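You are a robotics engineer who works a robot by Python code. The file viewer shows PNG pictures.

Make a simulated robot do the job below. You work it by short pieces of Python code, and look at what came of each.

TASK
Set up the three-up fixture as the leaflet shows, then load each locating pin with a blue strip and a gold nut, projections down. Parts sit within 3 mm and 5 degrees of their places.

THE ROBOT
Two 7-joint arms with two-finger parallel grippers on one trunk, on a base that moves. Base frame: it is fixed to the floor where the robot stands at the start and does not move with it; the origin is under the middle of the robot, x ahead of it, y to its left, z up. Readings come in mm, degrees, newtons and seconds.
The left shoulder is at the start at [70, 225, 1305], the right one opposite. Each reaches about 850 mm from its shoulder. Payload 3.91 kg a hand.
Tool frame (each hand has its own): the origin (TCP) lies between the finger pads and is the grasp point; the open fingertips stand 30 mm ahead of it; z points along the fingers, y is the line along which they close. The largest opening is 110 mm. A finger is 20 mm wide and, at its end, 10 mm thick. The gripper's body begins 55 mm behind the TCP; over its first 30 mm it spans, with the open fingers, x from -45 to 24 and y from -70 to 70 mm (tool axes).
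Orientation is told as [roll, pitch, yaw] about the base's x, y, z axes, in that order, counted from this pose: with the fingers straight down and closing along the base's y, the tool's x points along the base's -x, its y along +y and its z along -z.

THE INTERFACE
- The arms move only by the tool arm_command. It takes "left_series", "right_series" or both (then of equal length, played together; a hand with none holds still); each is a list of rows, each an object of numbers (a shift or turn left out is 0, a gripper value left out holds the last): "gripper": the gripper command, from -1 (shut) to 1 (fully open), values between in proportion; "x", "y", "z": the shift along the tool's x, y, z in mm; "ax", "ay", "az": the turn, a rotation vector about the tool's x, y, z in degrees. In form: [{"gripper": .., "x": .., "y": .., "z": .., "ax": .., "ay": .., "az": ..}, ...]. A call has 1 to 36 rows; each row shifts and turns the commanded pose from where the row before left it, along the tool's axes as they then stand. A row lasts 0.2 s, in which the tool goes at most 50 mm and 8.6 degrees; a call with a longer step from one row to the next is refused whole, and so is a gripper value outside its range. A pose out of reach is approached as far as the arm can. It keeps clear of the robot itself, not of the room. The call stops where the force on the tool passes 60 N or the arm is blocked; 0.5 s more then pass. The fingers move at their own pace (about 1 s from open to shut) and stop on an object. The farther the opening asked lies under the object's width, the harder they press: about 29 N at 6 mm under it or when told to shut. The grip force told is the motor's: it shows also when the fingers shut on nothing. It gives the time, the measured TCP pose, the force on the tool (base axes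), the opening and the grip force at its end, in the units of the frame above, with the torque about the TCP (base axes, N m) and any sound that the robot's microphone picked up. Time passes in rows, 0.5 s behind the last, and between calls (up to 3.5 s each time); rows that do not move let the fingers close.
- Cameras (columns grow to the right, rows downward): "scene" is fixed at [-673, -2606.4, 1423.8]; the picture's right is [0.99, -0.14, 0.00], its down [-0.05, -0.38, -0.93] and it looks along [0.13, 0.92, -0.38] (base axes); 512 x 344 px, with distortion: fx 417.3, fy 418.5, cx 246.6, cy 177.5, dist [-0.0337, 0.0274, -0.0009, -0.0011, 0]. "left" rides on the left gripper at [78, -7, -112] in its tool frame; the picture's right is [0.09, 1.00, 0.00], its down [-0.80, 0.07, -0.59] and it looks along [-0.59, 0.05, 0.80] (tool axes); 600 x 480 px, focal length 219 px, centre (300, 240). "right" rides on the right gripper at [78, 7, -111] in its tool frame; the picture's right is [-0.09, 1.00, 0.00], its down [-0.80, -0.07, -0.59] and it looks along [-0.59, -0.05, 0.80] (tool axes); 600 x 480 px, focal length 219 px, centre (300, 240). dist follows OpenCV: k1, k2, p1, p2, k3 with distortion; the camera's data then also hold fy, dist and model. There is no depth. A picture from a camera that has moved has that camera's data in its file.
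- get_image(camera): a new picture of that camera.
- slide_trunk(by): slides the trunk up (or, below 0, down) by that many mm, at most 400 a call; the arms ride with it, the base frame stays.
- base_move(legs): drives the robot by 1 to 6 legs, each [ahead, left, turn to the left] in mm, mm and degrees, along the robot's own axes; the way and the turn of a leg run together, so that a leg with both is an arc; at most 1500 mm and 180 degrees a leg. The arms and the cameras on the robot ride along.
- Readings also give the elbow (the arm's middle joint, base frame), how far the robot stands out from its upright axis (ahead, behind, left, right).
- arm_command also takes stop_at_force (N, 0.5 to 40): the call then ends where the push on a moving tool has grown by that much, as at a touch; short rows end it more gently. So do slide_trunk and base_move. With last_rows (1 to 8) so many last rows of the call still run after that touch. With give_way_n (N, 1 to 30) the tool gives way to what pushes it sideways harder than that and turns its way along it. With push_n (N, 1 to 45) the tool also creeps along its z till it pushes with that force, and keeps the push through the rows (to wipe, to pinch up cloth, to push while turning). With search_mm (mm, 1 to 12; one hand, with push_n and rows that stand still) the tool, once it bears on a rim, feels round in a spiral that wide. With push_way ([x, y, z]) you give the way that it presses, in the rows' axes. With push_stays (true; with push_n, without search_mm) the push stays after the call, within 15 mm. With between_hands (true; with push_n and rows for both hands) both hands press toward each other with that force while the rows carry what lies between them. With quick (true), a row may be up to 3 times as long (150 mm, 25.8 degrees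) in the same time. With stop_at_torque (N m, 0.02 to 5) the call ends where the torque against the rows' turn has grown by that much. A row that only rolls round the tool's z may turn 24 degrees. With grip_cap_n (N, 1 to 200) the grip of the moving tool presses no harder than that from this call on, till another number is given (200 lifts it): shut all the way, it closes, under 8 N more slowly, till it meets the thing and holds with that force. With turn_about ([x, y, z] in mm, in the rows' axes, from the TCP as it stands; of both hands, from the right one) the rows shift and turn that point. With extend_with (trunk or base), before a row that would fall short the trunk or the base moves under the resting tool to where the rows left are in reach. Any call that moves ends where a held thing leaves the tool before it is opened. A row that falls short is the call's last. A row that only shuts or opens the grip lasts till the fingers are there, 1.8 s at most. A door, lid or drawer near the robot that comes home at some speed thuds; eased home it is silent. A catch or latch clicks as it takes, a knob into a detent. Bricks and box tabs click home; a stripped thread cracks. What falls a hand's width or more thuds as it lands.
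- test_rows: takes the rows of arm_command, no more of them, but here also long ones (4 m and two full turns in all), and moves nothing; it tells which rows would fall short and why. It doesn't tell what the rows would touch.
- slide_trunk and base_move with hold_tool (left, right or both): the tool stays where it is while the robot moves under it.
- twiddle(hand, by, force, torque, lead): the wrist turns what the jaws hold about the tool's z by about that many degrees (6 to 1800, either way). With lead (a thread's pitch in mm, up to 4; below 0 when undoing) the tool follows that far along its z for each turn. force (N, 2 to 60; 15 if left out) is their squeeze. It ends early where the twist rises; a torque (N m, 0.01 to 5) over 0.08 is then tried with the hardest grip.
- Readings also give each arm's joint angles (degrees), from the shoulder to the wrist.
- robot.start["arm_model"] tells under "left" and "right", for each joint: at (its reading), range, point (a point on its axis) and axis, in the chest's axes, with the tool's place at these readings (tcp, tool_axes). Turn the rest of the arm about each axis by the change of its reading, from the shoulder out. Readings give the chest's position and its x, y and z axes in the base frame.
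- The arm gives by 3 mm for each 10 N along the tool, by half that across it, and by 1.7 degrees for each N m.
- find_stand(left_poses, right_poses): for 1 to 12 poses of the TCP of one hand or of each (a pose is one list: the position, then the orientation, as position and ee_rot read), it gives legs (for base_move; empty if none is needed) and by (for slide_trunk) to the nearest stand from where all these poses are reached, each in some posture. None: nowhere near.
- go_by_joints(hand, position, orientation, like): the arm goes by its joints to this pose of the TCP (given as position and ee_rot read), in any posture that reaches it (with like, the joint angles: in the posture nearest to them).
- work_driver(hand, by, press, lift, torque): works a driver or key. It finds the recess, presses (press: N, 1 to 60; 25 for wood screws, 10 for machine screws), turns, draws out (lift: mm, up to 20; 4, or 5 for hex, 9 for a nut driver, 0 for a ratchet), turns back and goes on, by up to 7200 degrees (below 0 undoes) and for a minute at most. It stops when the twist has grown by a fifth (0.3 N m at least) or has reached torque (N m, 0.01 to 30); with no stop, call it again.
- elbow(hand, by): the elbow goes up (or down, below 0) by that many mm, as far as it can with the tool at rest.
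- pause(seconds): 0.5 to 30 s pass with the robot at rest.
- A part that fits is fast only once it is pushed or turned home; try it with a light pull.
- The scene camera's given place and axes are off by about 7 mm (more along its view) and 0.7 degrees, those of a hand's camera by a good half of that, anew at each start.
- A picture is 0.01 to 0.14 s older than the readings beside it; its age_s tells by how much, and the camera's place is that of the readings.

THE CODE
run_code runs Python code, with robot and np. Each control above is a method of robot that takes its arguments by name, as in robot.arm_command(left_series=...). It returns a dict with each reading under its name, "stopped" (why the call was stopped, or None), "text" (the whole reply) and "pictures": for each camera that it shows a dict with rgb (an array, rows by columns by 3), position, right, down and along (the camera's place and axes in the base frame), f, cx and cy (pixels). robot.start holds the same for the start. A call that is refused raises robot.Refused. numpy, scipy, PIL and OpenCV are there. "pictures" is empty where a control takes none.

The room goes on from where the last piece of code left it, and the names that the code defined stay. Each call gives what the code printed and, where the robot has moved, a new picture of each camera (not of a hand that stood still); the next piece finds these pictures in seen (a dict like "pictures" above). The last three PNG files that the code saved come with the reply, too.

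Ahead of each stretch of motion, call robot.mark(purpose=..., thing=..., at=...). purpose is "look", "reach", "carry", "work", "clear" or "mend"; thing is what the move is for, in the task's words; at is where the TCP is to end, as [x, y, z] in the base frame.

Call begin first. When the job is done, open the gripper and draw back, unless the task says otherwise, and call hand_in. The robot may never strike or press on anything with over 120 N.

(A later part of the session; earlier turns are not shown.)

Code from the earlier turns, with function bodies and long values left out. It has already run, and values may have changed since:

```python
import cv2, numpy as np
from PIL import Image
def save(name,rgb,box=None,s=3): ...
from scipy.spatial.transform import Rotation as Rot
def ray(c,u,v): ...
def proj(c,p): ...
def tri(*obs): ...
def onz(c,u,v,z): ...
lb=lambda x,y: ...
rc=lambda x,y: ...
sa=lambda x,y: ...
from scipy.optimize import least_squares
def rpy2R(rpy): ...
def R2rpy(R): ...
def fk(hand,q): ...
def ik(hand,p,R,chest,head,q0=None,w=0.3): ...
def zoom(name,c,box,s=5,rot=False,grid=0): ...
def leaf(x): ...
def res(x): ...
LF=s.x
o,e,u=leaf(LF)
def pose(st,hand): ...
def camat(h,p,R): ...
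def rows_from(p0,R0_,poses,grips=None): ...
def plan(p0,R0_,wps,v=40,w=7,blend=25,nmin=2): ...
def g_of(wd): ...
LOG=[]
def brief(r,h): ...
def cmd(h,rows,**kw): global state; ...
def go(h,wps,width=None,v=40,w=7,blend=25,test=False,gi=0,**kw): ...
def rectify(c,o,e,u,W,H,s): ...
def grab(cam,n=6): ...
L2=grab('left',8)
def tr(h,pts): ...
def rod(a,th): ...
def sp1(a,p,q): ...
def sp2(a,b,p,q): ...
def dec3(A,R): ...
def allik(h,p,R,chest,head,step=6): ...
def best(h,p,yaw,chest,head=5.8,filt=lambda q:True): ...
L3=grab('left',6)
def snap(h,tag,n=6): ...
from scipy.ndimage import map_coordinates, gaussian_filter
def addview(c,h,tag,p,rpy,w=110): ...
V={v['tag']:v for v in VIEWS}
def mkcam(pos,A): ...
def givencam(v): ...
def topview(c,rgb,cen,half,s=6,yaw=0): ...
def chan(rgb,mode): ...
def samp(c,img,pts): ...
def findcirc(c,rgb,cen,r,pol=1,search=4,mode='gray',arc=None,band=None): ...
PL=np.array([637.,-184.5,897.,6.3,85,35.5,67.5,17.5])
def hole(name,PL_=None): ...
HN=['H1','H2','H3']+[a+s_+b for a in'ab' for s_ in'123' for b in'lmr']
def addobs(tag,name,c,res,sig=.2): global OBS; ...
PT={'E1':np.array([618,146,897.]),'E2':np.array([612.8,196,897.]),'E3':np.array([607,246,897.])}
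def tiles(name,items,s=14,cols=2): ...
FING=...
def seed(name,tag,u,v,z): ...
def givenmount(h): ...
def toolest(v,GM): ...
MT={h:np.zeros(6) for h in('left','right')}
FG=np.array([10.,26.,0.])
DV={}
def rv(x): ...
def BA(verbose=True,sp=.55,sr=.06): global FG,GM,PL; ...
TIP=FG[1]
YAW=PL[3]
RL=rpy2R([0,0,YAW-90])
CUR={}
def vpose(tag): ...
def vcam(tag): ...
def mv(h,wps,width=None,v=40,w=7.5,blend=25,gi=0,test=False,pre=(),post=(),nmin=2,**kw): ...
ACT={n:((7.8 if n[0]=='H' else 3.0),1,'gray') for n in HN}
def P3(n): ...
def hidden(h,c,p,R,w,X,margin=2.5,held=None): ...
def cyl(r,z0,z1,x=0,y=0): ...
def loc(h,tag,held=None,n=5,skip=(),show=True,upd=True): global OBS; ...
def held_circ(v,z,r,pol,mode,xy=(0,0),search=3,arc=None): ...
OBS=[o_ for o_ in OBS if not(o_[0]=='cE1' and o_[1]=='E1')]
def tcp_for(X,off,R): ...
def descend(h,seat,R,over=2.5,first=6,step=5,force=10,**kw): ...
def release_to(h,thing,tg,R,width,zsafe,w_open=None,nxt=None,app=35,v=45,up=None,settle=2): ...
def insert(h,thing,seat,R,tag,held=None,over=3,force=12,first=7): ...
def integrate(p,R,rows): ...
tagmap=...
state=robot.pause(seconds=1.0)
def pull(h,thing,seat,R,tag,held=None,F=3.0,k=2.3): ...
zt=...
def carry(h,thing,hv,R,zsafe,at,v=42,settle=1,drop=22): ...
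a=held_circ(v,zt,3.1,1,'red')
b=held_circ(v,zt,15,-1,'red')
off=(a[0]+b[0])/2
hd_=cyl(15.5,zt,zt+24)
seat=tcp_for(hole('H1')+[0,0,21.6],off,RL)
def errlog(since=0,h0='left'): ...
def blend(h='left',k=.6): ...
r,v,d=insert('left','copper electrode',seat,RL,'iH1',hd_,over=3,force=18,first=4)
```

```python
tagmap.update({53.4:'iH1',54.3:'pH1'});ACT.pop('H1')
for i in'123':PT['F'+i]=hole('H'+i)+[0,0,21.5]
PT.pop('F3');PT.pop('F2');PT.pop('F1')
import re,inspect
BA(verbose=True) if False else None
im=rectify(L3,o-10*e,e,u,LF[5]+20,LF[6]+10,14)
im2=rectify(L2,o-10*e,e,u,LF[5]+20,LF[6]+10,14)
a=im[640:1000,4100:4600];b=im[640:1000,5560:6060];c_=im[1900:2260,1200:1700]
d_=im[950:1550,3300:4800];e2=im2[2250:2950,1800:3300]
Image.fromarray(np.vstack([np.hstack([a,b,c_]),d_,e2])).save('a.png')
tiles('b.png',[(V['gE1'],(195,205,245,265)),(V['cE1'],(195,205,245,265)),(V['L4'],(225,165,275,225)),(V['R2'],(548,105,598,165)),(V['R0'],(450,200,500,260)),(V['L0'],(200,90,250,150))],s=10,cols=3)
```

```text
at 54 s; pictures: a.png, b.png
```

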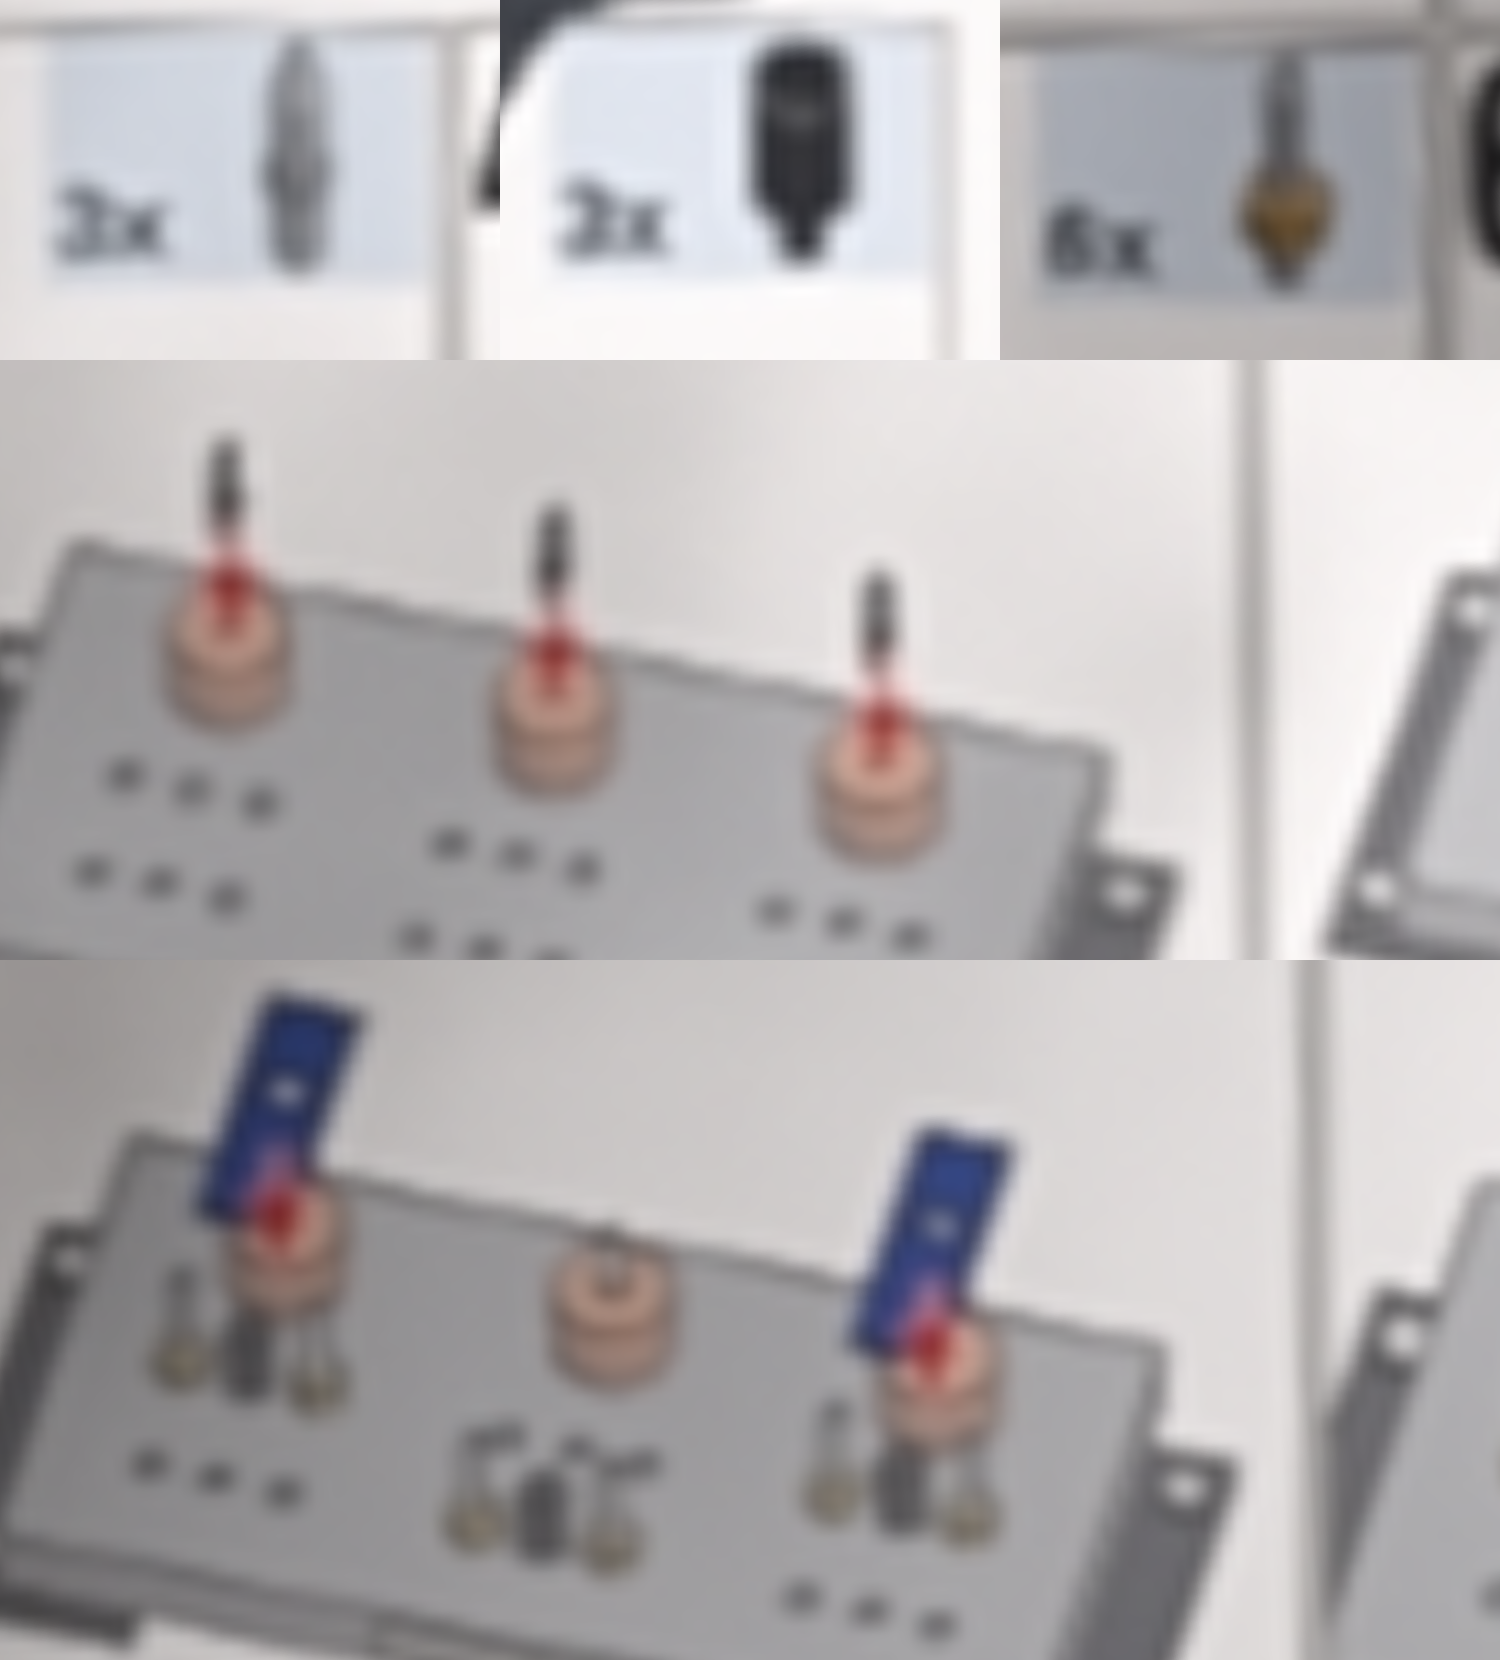

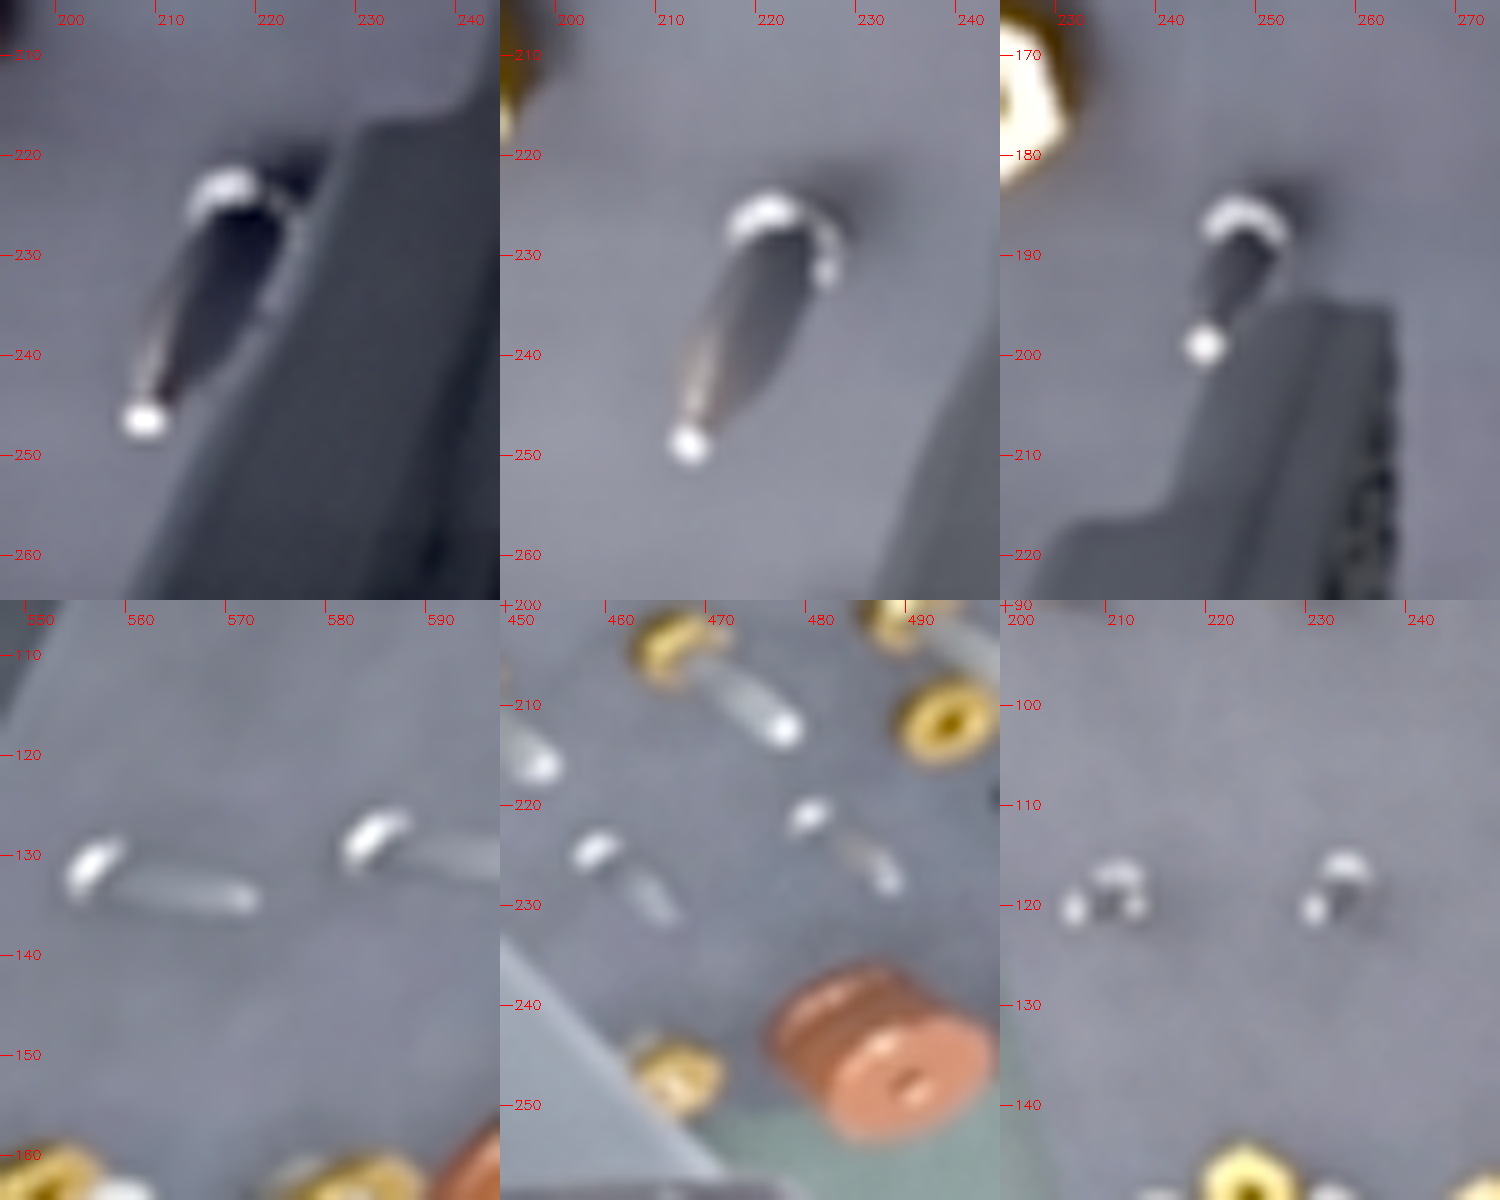

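```python
FGP=np.array([9.44,27.27,0.63])
src_fix=True
def T(*o_):return tri(*[(vcam(t),u_,v_) for t,u_,v_ in o_])
print('P3',T(('gE1',208.9,246.4),('cE1',213.3,248.9),('L4',244.9,198.9),('R0',488.4,227.6)))
print('P2',T(('L0',230.9,120.3),('R0',466,231)))
print('P1',T(('L0',206.9,120.4),('R2',572,134.4)))
print('B1',T(('L4',242.8,151),('gE1',198.6,183.5),('L0',279.6,118.5)))
print('B2',T(('L4',240,90),('gE2',207.7,198.5),('L0',303,118)))
print('B3',T(('gE2',193.7,118.6),('gE3',209.6,214.3),('L0',326.5,117)))
ims=[topview(vcam(t),V[t]['rgb'],(570,140,895),(95,140),3,YAW) for t in('L0','L4','gE1','gE2')]
Image.fromarray(np.vstack([np.hstack(ims[:2]),np.hstack(ims[2:])])).save('a.png')
```

```text
P3 (array([571.8, 120.8, 896.7]), [0.3, 0.2, 0.1, 0.4])
P2 (array([576.5,  81. , 896.5]), [0.4, 0.4])
P1 (array([580.5,  41.1, 897.3]), [0.1, 0.1])
B1 (array([567.5, 161.2, 894.7]), [0.2, 0.4, 0.6])
B2 (array([563.2, 200.7, 894.4]), [0.7, 0.4, 0.4])
B3 (array([557.8, 239.9, 893.3]), [0.2, 0.1, 0.2])
at 54 s; pictures: a.png
```

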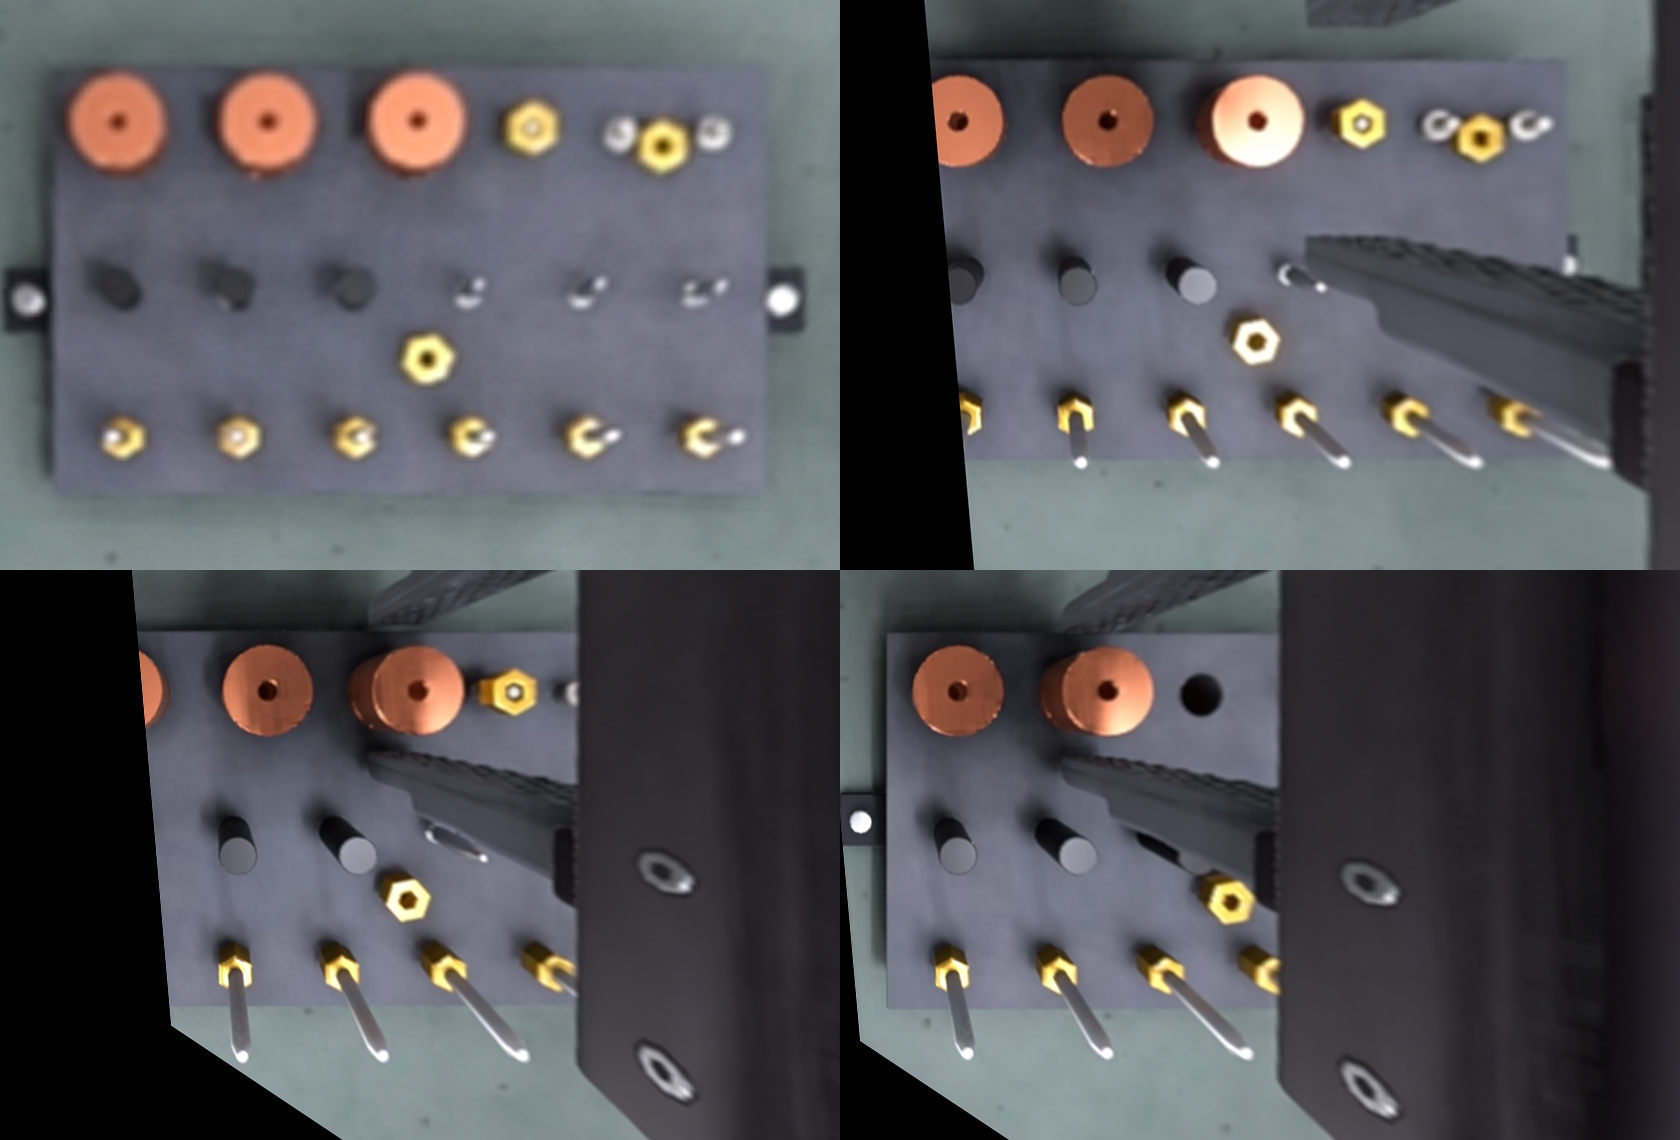

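```python
_findcirc=findcirc
def findblob(c,rgb,cen,search=2.4):
    img=chan(rgb,'gray');uv=proj(c,cen);d=(np.array(cen)-c['position'])@c['along'];R_=search*218.8/d+.8
    if not(6<uv[0]<593 and 6<uv[1]<473):return None
    g=gaussian_filter(img,.7)-gaussian_filter(img,2.2);Y,X=np.mgrid[0:480,0:600]
    m=np.where((X-uv[0])**2+(Y-uv[1])**2<R_**2,g,-1e9);iy,ix=np.unravel_index(m.argmax(),m.shape)
    if iy<4 or ix<4 or ix>595:return None
    w_=np.maximum(g[iy-3:iy+4,ix-3:ix+4]-.35*g[iy,ix],0)
    if w_.sum()<=0:return None
    u_=(w_*X[iy-3:iy+4,ix-3:ix+4]).sum()/w_.sum();v_=(w_*Y[iy-3:iy+4,ix-3:ix+4]).sum()/w_.sum()
    return onz(c,u_,v_,cen[2]),0.,0.,float(g[iy,ix])
def findcirc(c,rgb,cen,r,pol=1,search=4,mode='gray',arc=None,band=None):
    if r==0:return findblob(c,rgb,cen,max(search,1.2))
    if pol==0:
        a=np.asarray(rgb,float);ref=samp(c,a.mean(2),np.array(cen)+np.array([[0,0,0],[2,0,0],[-2,0,0],[0,2,0],[0,-2,0]]))[0].mean()
        return _findcirc(c,np.minimum(abs(a-ref),45),cen,r,1,search,mode,arc,band)
    return _findcirc(c,rgb,cen,r,pol,search,mode,arc,band)
PT.update(P1=np.array([580.5,41.1,896.8]),P2=np.array([576.3,81,896.8]),P3=np.array([571.8,120.8,896.7]),B1=np.array([567.5,161,894.7]),B2=np.array([563,200.7,894.7]),B3=np.array([558.5,240.4,894.7]))
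for i in'123':PT['RH'+i]=np.r_[PT['E'+i][:2],873.]
NEW={'P1':(0,0,''),'P2':(0,0,''),'P3':(0,0,''),'B1':(6,0,'gray'),'B2':(6,0,'gray'),'B3':(6,0,'gray')}
for nme,tags in dict(P1=['L0','R2'],P2=['L0','R0'],P3=['L0','R0','L4','gE1','cE1'],B1=['L4','gE1','cE1'],B2=['L4','gE1','cE1','gE2','cE2'],B3=['gE2','cE2','gE3','cE3'],RH1=['gE2','cE2'],RH2=['gE3','cE3']).items():
    r_,pol,mode=NEW.get(nme,(7,1,'gray'))
    for t in tags:
        c=vcam(t);f=findcirc(c,V[t]['rgb'],PT[nme],r_,pol,2.4,mode);print(nme,t,f and ((f[0]-PT[nme]).round(2),np.round(f[1:],2)))
        if f and f[2]<.4:addobs(t,nme,c,f,.25 if t[0]!='R' else .6)
SAMEZ=[('E1','E2','E3'),('N1','N2'),('S1','S2','S3'),('P1','P2','P3'),('B1','B2','B3'),('RH1','RH2','RH3')]
_BAsrc=None
import types
def BA(verbose=True,sp=.55,sr=.06,only=None):
    global PL,FG,GM
    GM={h:givenmount(h) for h in('left','right')}
    tags=sorted({o_[0] for o_ in OBS});names=sorted({o_[1] for o_ in OBS if o_[1] not in HN});TE={t:toolest(V[t],GM) for t in tags}
    by={t:[o_ for o_ in OBS if o_[0]==t] for t in tags};P0={n:PT[n].copy() for n in names}
    x0=np.r_[MT['left'],MT['right'],FG,PL,np.concatenate([PT[n] for n in names]),np.concatenate([DV.get(t,np.zeros(6)) for t in tags])]
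    k0=23;k1=k0+3*len(names);ni={n:i for i,n in enumerate(names)};allN=HN+names;ai={n:i for i,n in enumerate(allN)}
    ti=np.concatenate([[i]*len(by[t]) for i,t in enumerate(tags)]).astype(int);ob=[o_ for t in tags for o_ in by[t]]
    pi=np.array([ai[o_[1]] for o_ in ob]);U=np.array([o_[2] for o_ in ob]);SG=np.array([o_[3] for o_ in ob])[:,None]
    TP=np.array([TE[t][0] for t in tags]);TR=np.array([TE[t][1] for t in tags]);hs=[V[t]['hand'] for t in tags];PP=np.array([P0[n] for n in names])
    def f(x,det=False):
        mt={'left':x[:6],'right':x[6:12]};fg=x[12:15];pl=x[15:23];pts=x[k0:k1].reshape(-1,3);dv=x[k1:].reshape(-1,6)
        M={h:(GM[h][0]+GM[h][1]@mt[h][:3],GM[h][1]@rv(mt[h][3:])) for h in mt};out=[]
        for h in mt:out.append(mt[h]/[3,3,10,.4,.4,.4])
        out.append((fg-[9.5,27.27,0.3])/[1.5,.02,.3]);cm={h:mkcam(*M[h]) for h in M}
        rf=np.array([(proj(cm[h],[sx*fg[0],sy*(w/2+fg[2]),fg[1]])-[u_,v_]) for h,w,sx,sy,u_,v_ in FING]);out.append(rf.ravel()/.35)
        R=rv(dv[:,3:])@TR;C=TP+dv[:,:3]+np.einsum('nij,nj->ni',R,np.array([M[h][0] for h in hs]));A=R@np.array([M[h][1] for h in hs])
        X=np.vstack([[hole(n,pl) for n in HN],pts])[pi];q=np.einsum('nji,nj->ni',A[ti],X-C[ti]);e_=q[:,:2]/q[:,2:]*218.8+[299.5,239.5]-U
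        out+=[(e_/SG).ravel(),(dv/[sp,sp,sp,sr,sr,sr]).ravel(),((pts-PP)/5).ravel()]
        for grp in SAMEZ:
            g=[pts[ni[n],2] for n in grp if n in ni]
            if len(g)>1:out.append((np.array(g)-np.mean(g))/.1)
        return (e_,rf,M) if det else np.concatenate(out)
    s=least_squares(f,x0,loss='soft_l1',f_scale=1.5,x_scale='jac',max_nfev=25);x=s.x
    MT['left'],MT['right'],FG,PL=x[:6],x[6:12],x[12:15],x[15:23]
    for n in names:PT[n]=x[k0+3*ni[n]:k0+3*ni[n]+3]
    for i,t in enumerate(tags):DV[t]=x[k1+6*i:k1+6*i+6]
    e_,rf,M=f(x,True);globals()['MOUNT']=M
    if verbose:
        for h in M:print(h,MT[h].round(2),'mount',M[h][0].round(2))
        print('FG',FG.round(2),'PL',PL.round(2),'fing rms',np.sqrt((rf**2).mean()).round(2),'rms',np.sqrt((e_**2).mean()).round(3))
        print({n:PT[n].round(2).tolist() for n in names})
        print('big',[(o_[0],o_[1],a.round(2).tolist()) for o_,a in zip(ob,e_) if abs(a).max()>.45])
BA()
```

```text
P1 L0 (array([-0.37,  0.37,  0.  ]), array([ 0.  ,  0.  , 41.91]))
P1 R2 (array([-0.07, -0.3 ,  0.  ]), array([ 0.  ,  0.  , 29.14]))
P2 L0 (array([-0.28,  0.74,  0.  ]), array([ 0. ,  0. , 42.1]))
P2 R0 (array([-4.  , -3.37,  0.  ]), array([ 0.  ,  0.  , 19.66]))
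P3 L0 (array([ 0.59, -0.1 ,  0.  ]), array([ 0.  ,  0.  , 39.04]))
P3 R0 (array([-1.62, -0.7 ,  0.  ]), array([ 0.  ,  0.  , 29.83]))
P3 L4 (array([ 0.13, -0.02,  0.  ]), array([ 0.  ,  0.  , 82.52]))
P3 gE1 (array([ 0.22, -0.3 ,  0.  ]), array([ 0.  ,  0.  , 73.47]))
P3 cE1 (array([ 0.13, -0.35,  0.  ]), array([ 0.  ,  0.  , 65.89]))
B1 L4 (array([-0.16, -0.62,  0.  ]), array([ 5.89,  0.11, 37.44]))
B1 gE1 (array([-0.12, -0.58,  0.  ]), array([ 5.93,  0.07, 37.44]))
B1 cE1 (array([-0.05, -0.54,  0.  ]), array([ 5.9 ,  0.11, 37.06]))
B2 L4 (array([-0.58, -0.62,  0.  ]), array([ 6.39,  0.21, 19.49]))
B2 gE1 (array([-0.5 , -0.56,  0.  ]), array([ 6.27,  0.18, 17.9 ]))
B2 cE1 (array([-0.04, -0.44,  0.  ]), array([ 5.93,  0.11, 18.99]))
B2 gE2 (array([-0.2 , -0.52,  0.  ]), array([ 5.88,  0.1 , 34.46]))
B2 cE2 (array([-0.2 , -0.55,  0.  ]), array([ 5.86,  0.09, 33.45]))
B3 gE2 (array([-0.13, -0.44,  0.  ]), array([ 5.86,  0.08, 17.05]))
B3 cE2 (array([-0.18, -0.48,  0.  ]), array([ 5.9 ,  0.07, 23.11]))
B3 gE3 (array([-0.42, -0.22,  0.  ]), array([ 5.86,  0.09, 26.47]))
B3 cE3 (array([-0.66,  0.01,  0.  ]), array([ 5.89,  0.11, 26.19]))
RH1 gE2 (array([-0.01, -0.34,  0.  ]), array([8.220e+00, 9.000e-02, 9.486e+01]))
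RH1 cE2 (array([ 0.14, -0.3 ,  0.  ]), array([ 8.27,  0.1 , 98.47]))
RH2 gE3 (array([-0.19, -0.03,  0.  ]), array([  8.18,   0.11, 105.22]))
RH2 cE3 (array([-0.22,  0.06,  0.  ]), array([8.2900e+00, 9.0000e-02, 1.0132e+02]))
left [-2.49  0.79 12.77  0.32  0.37  0.03] mount [  70.09   -8.49 -100.38]
right [ 0.84  3.63  5.41 -0.    0.03  0.01] mount [  72.81    6.79 -109.67]
FG [ 9.43 27.27  0.63] PL [ 646.81 -182.14  891.86    6.47   84.93   36.04   68.04   17.49] fing rms 0.29 rms 0.116
{'B1': [567.59, 160.47, 894.35], 'B2': [562.89, 200.29, 894.36], 'B3': [558.46, 240.16, 894.34], 'E1': [624.64, 147.29, 895.06], 'E2': [618.94, 196.97, 895.05], 'E3': [613.25, 246.62, 895.0], 'N1': [547.39, 133.11, 880.26], 'N2': [629.4, 60.83, 880.26], 'P1': [580.53, 41.54, 896.68], 'P2': [576.27, 81.75, 896.67], 'P3': [572.27, 120.79, 896.71], 'RH1': [624.64, 147.01, 873.05], 'RH2': [618.81, 196.92, 873.05], 'S1': [582.02, -499.42, 888.0], 'S2': [644.61, -519.61, 888.0], 'S3': [701.13, -485.96, 887.99]}
big [('R0', 'P2', [1.29, 1.36]), ('R0', 'P3', [-0.22, 0.74])]
at 54 s; pictures: none, as the robot has not moved
```

```python
OBS=[o_ for o_ in OBS if not(o_[0]=='R0' and o_[1][0]=='P')]
YAW=PL[3];RL=rpy2R([0,0,YAW-90]);fw=np.array([np.cos(np.radians(YAW)),np.sin(np.radians(YAW)),0]);lf=np.array([-fw[1],fw[0],0])
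PT['P3']=np.array([572.1,120.8,896.7]);PT['P2']=PT['P3']-40*lf;PT['P1']=PT['P3']-80*lf;PT['RH3']=np.r_[PT['E3'][:2],873.05]
ACT.update(NEW);ACT.update({'RH'+i:(8.2,1,'gray') for i in'123'})
for i in'123':PT['F'+i]=hole('H'+i)+[0,0,21.8];ACT['F'+i]=(3.2,1,'red')
_loc=loc
def loc(h,tag,*a,**k):
    v=_loc(h,tag,*a,**k);tagmap[state['clock']]=tag;return v
def fromcmd(h='left'):CUR[h]=errlog(1e9)
fromcmd()
tg=np.r_[PT['P1'][:2],877.5+TIP]
release_to('left','copper electrode',tg,RL,16,958,w_open=42,nxt='locating pin',settle=1)
v=loc('left','gP1')
def intool(tag,X):
    p,R=vpose(tag);return R.T@(np.array(X)-p)
t_=intool('gP1',PT['P1']);print(t_,held_circ(v,t_[2],0,0,'',t_[:2]))
zoom('a.png',v,(200,100,400,290),6)
```

```text
t 55.0 left p [638.1, -98.1, 929.3] rpy [0.1, -0.1, -83.6] F [0.0, 0.9, 0.0] T [-0.04, -0.01, -0.02] w 42.5 gf 0.1 q [92.3, 23.8, -114.0, 96.7, -66.6, -0.9, 72.9] stopped None
  >> left joints allow a turn about the tool's z of: [260.0, -100.0]
t 57.1 left p [581.4, 42.9, 902.6] rpy [0.2, -0.1, -83.6] F [-0.8, -0.2, 0.0] T [0.0, 0.04, 0.03] w 16.6 gf 0.1 q [94.1, 49.6, -123.0, 109.3, -60.5, -7.2, 57.5] stopped None
  >> left joints allow a turn about the tool's z of: [230.0, -120.0]
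   aim [581.1  41.3 904.8] read-aim [ 0.3  1.6 -2.2]
gP1 vis [581.3   42.39 902.47] [ 1.900e-01  4.000e-02 -8.359e+01] vis-aim [ 0.18  1.08 -2.3 ] dv [-0.02 -0.25 -0.61  0.12 -0.01  0.05] ['N2', 'P3', 'RH1'] rms 0.272
[-1.05865201 -0.31788572  5.76765631] (array([-1.5486581 , -0.12289476,  5.76765631]), 0.0, 0.0, 7.2306694510941725)
at 57 s; pictures: scene, left, a.png
```

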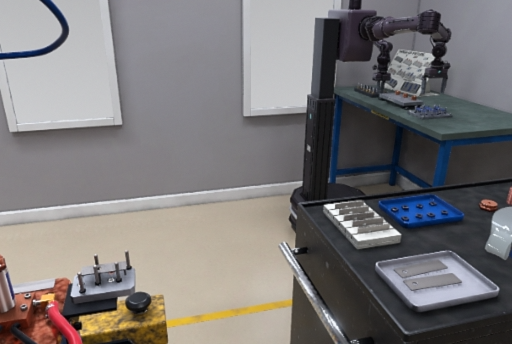

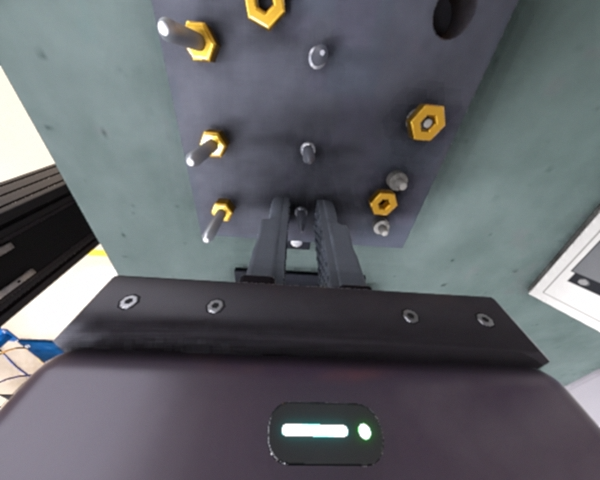

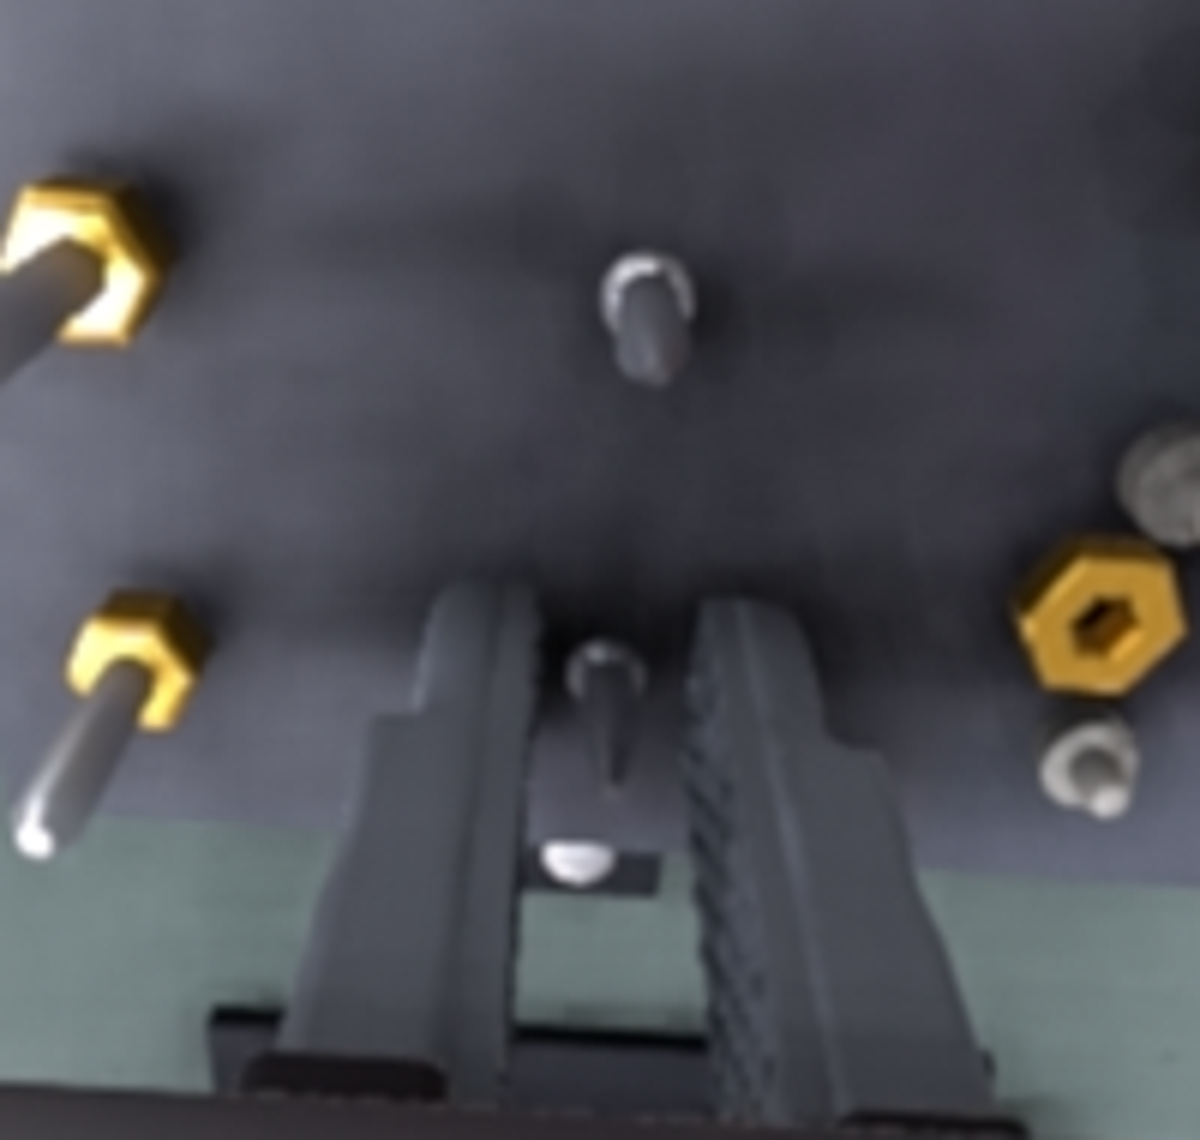

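```python
v=snap('left','tmp',16);V['gP1']['rgb']=v['rgb']
tiles('a.png',[(v,(235,0,295,50)),(v,(397,97,457,147)),(v,(355,170,415,220)),(v,(288,32,348,82)),(v,(278,128,338,178)),(v,(272,195,332,245))],s=10,cols=3)
c=vcam('gP1')
for nme in('P1','P2','P3'):
    for z in(873.5,875):
        print(nme,z,findcirc(c,v['rgb'],np.r_[PT[nme][:2],z],4.3,-1,2,'gray'),PT[nme])
for nme in ACT:
    if nme[0] in 'NRP':print(nme,PT[nme].round(2),findcirc(c,v['rgb'],PT[nme],*ACT[nme][:2],2,ACT[nme][2]))
```

```text
P1 873.5 (array([581.08662345,  40.83289528, 873.5       ]), np.float64(4.435950592354688), 0.11626169587108875, 34.72848218552598) [581.11868022  41.3099792  896.7       ]
P1 875 (array([580.89628254,  41.64915986, 875.        ]), np.float64(4.383262218204745), 0.11512280015584563, 34.86409538043168) [581.11868022  41.3099792  896.7       ]
P2 873.5 (array([576.77510717,  80.70394351, 873.5       ]), np.float64(4.309082752089935), 0.17287974504334674, 62.23814810604138) [576.60934011  81.0549896  896.7       ]
P2 875 (array([576.63542174,  81.05459533, 875.        ]), np.float64(4.259081932223641), 0.17104909096097867, 62.25524968300531) [576.60934011  81.0549896  896.7       ]
P3 873.5 (array([571.90138275, 120.85150891, 873.5       ]), np.float64(4.100231712182785), 0.19085956227039777, 89.44640665910543) [572.1 120.8 896.7]
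P3 875 (array([571.81779517, 120.73704243, 875.        ]), np.float64(4.052520942013265), 0.18860787358792602, 89.44460452042684) [572.1 120.8 896.7]
N1 [547.39 133.11 880.26] None
N2 [629.4   60.83 880.26] (array([629.66099342,  60.57007673, 880.25717116]), np.float64(3.2481560518602848), 0.2483809945351209, 100.70294679356422)
P1 [581.12  41.31 896.7 ] (array([581.3451387 ,  40.83515062, 896.7       ]), 0.0, 0.0, 7.298555215885557)
P2 [576.61  81.05 896.7 ] (array([575.63617702,  81.73153314, 896.7       ]), 0.0, 0.0, 15.764626902183537)
P3 [572.1 120.8 896.7] (array([572.09534667, 120.90844803, 896.7       ]), 0.0, 0.0, 55.07814070021715)
RH1 [624.64 147.01 873.05] (array([624.56129399, 146.95260317, 873.05463648]), np.float64(8.548153341390655), 0.10322976758178336, 31.93669687938222)
RH2 [618.81 196.92 873.05] None
RH3 [613.25 246.62 873.05] None
at 57 s; pictures: a.png
```

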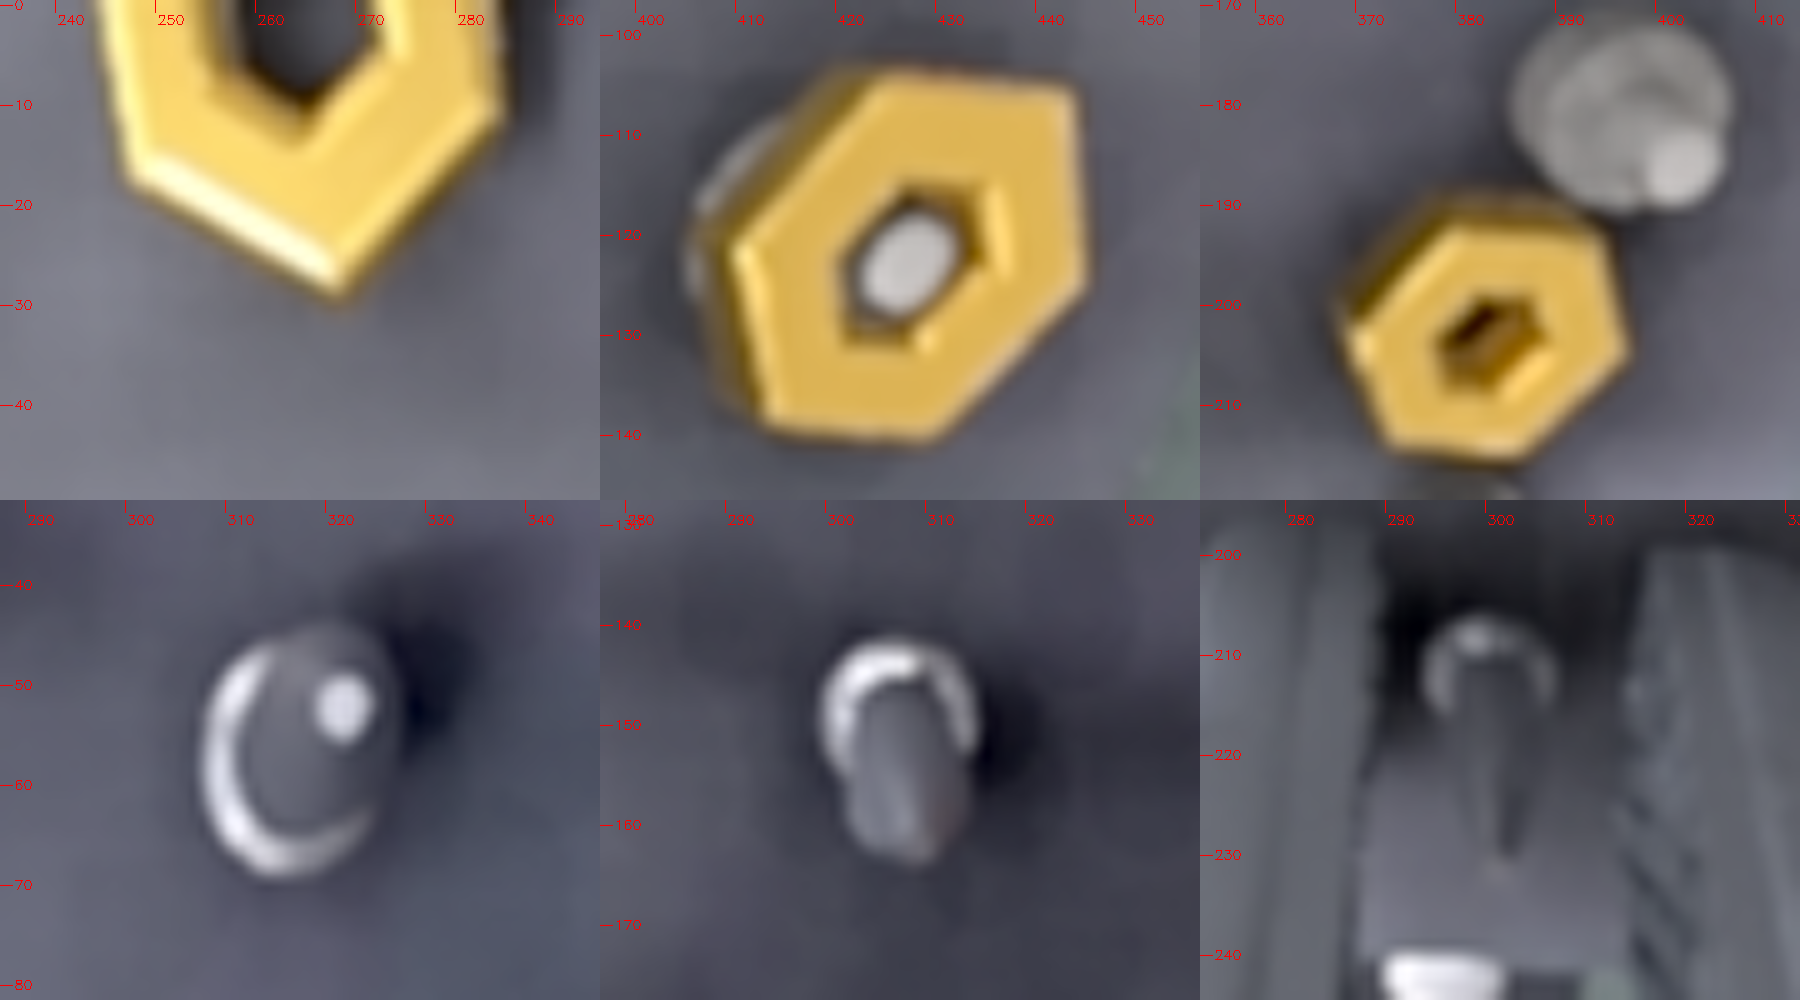

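```python
for i in'123':PT['C'+i]=np.r_[PT['P'+i][:2],874.6];ACT['C'+i]=(4.25,-1,'gray')
ACT.pop('P1');ACT.pop('P2');ACT.pop('C1')
robot.mark(purpose="reach",thing="locating pin",at=tg.round().tolist())
cmd('left',[{'z':-2.2},{'gripper':-1}])
v=loc('left','cP1');t_=intool('cP1',PT['C1']);print(t_)
zoom('a.png',v,(260,170,340,260),12)
```

```text
t 58.0 left p [581.6, 43.4, 904.0] rpy [0.0, 0.1, -83.6] F [-1.9, 0.2, 1.1] T [-0.04, 0.08, -0.02] w 4.8 gf 29.0 q [94.4, 49.7, -122.9, 109.4, -61.0, -6.9, 57.6] stopped None
  >> left joints allow a turn about the tool's z of: [230.0, -120.0]
cP1 vis [581.24  42.81 904.76] [ 5.00e-02  1.60e-01 -8.36e+01] vis-aim [-0.06  0.41  2.29] dv [-0.64 -0.39  0.06  0.08 -0.03 -0.01] ['N2', 'P3', 'RH1', 'C2', 'C3'] rms 0.26
[-1.55769902 -0.3140384  30.1584364 ]
at 58 s; pictures: scene, left, a.png
```

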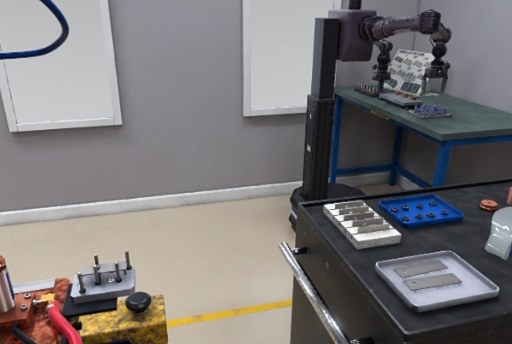

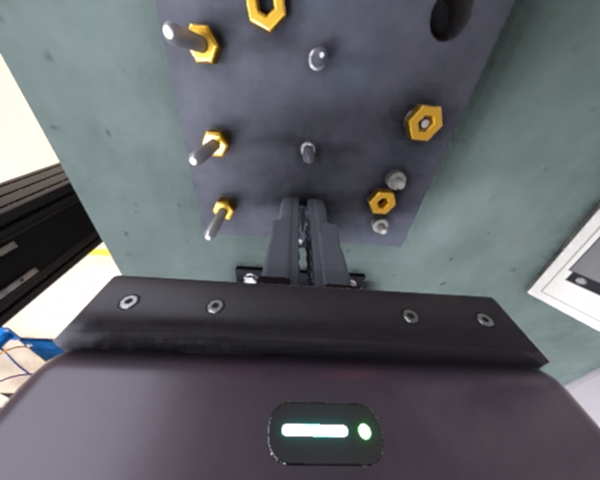

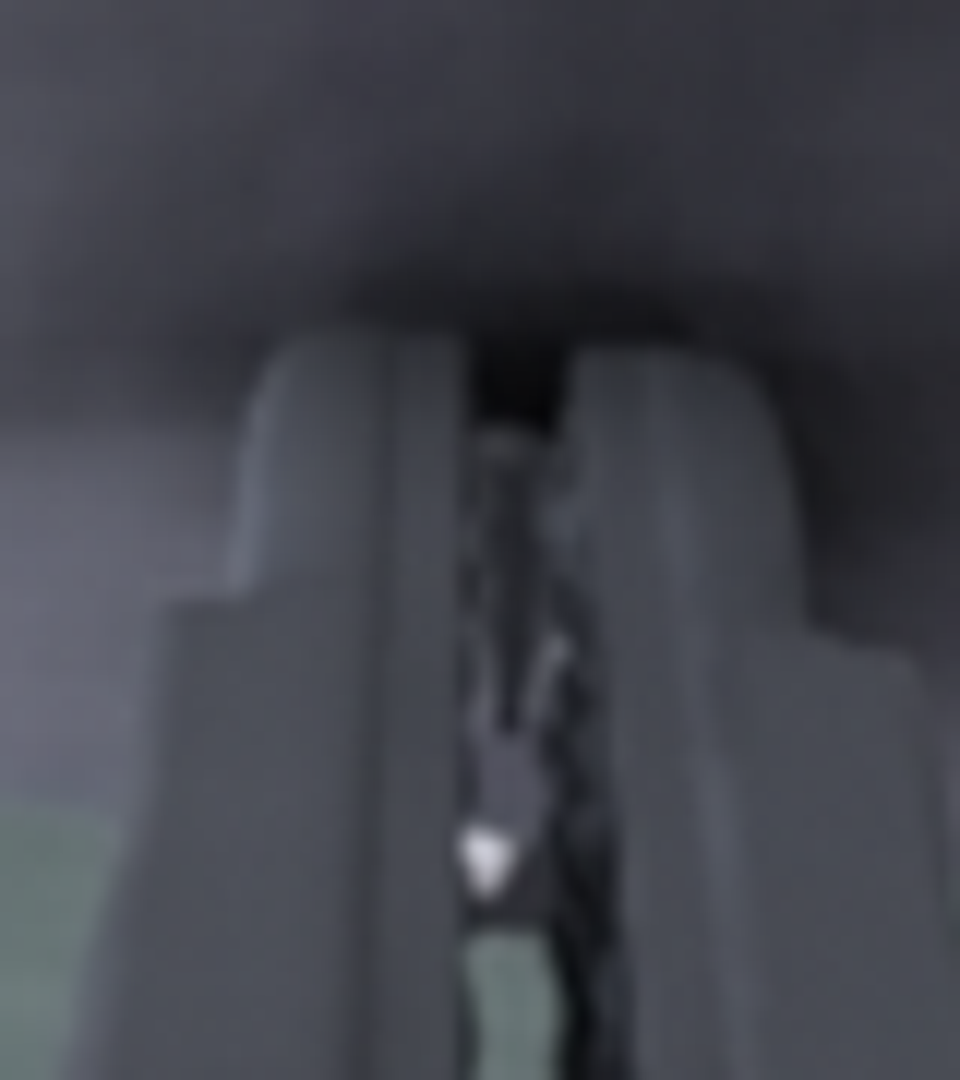

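```python
off=np.array([t_[0],0,t_[2]+1.55]);hd_=cyl(4.5,10,off[2]+14,off[0])
seat=tcp_for(PT['F3'],off,RL);print(seat)
fromcmd()
carry('left','locating pin',seat+[0,0,19],RL,982,seat)
v=loc('left','hF3',held=hd_)
def overlay(name,v,tag,box,s,world=(),tool=()):
    x0,y0,x1,y1=box;a=np.asarray(v['rgb'],float)[y0:y1,x0:x1];a=(np.clip(a/255,0,1)**.8*255).astype(np.uint8)
    a=cv2.resize(a,None,fx=s,fy=s,interpolation=cv2.INTER_CUBIC).copy()
    for cam,items,col in((vcam(tag),world,(0,255,0)),(mkcam(*MOUNT[v['hand']]),tool,(255,255,0))):
        for cen,r_ in items:
            th=np.arange(0,6.283,.26);uv=proj(cam,np.array(cen)+r_*np.stack([np.cos(th),np.sin(th),0*th],-1))
            for q in (uv-[x0,y0]+.5)*s:cv2.circle(a,(int(q[0]),int(q[1])),1,col,-1)
    Image.fromarray(a).save(name)
overlay('a.png',v,'hF3',(262,160,342,245),13,[(PT['F3'],3.2),(PT['F3'],15)],[(t_*[1,0,1],4.2),(off+[0,0,12],2.8)])
```

```text
[ 656.20588824 -264.98496424  945.36712237]
t 61.2 left p [655.2, -266.5, 964.1] rpy [0.1, 0.2, -83.6] F [0.6, 0.3, -0.1] T [-0.02, 0.0, -0.01] w 4.8 gf 29.4 q [95.7, -5.8, -112.0, 76.7, -69.1, 10.3, 83.8] stopped None
  >> left joints allow a turn about the tool's z of: [150.0, -90.0]
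hF3 vis [ 655.02 -266.01  964.67] [  0.13   0.17 -83.65] vis-aim [-1.19 -1.02  0.3 ] dv [ 0.03 -0.03  0.46  0.    0.01  0.02] ['a2m', 'a2r', 'a3l', 'a3m', 'a3r', 'b2m', 'b2r', 'b3l', 'b3m', 'b3r', 'F2'] rms 0.036
at 61 s; pictures: scene, left, a.png
```

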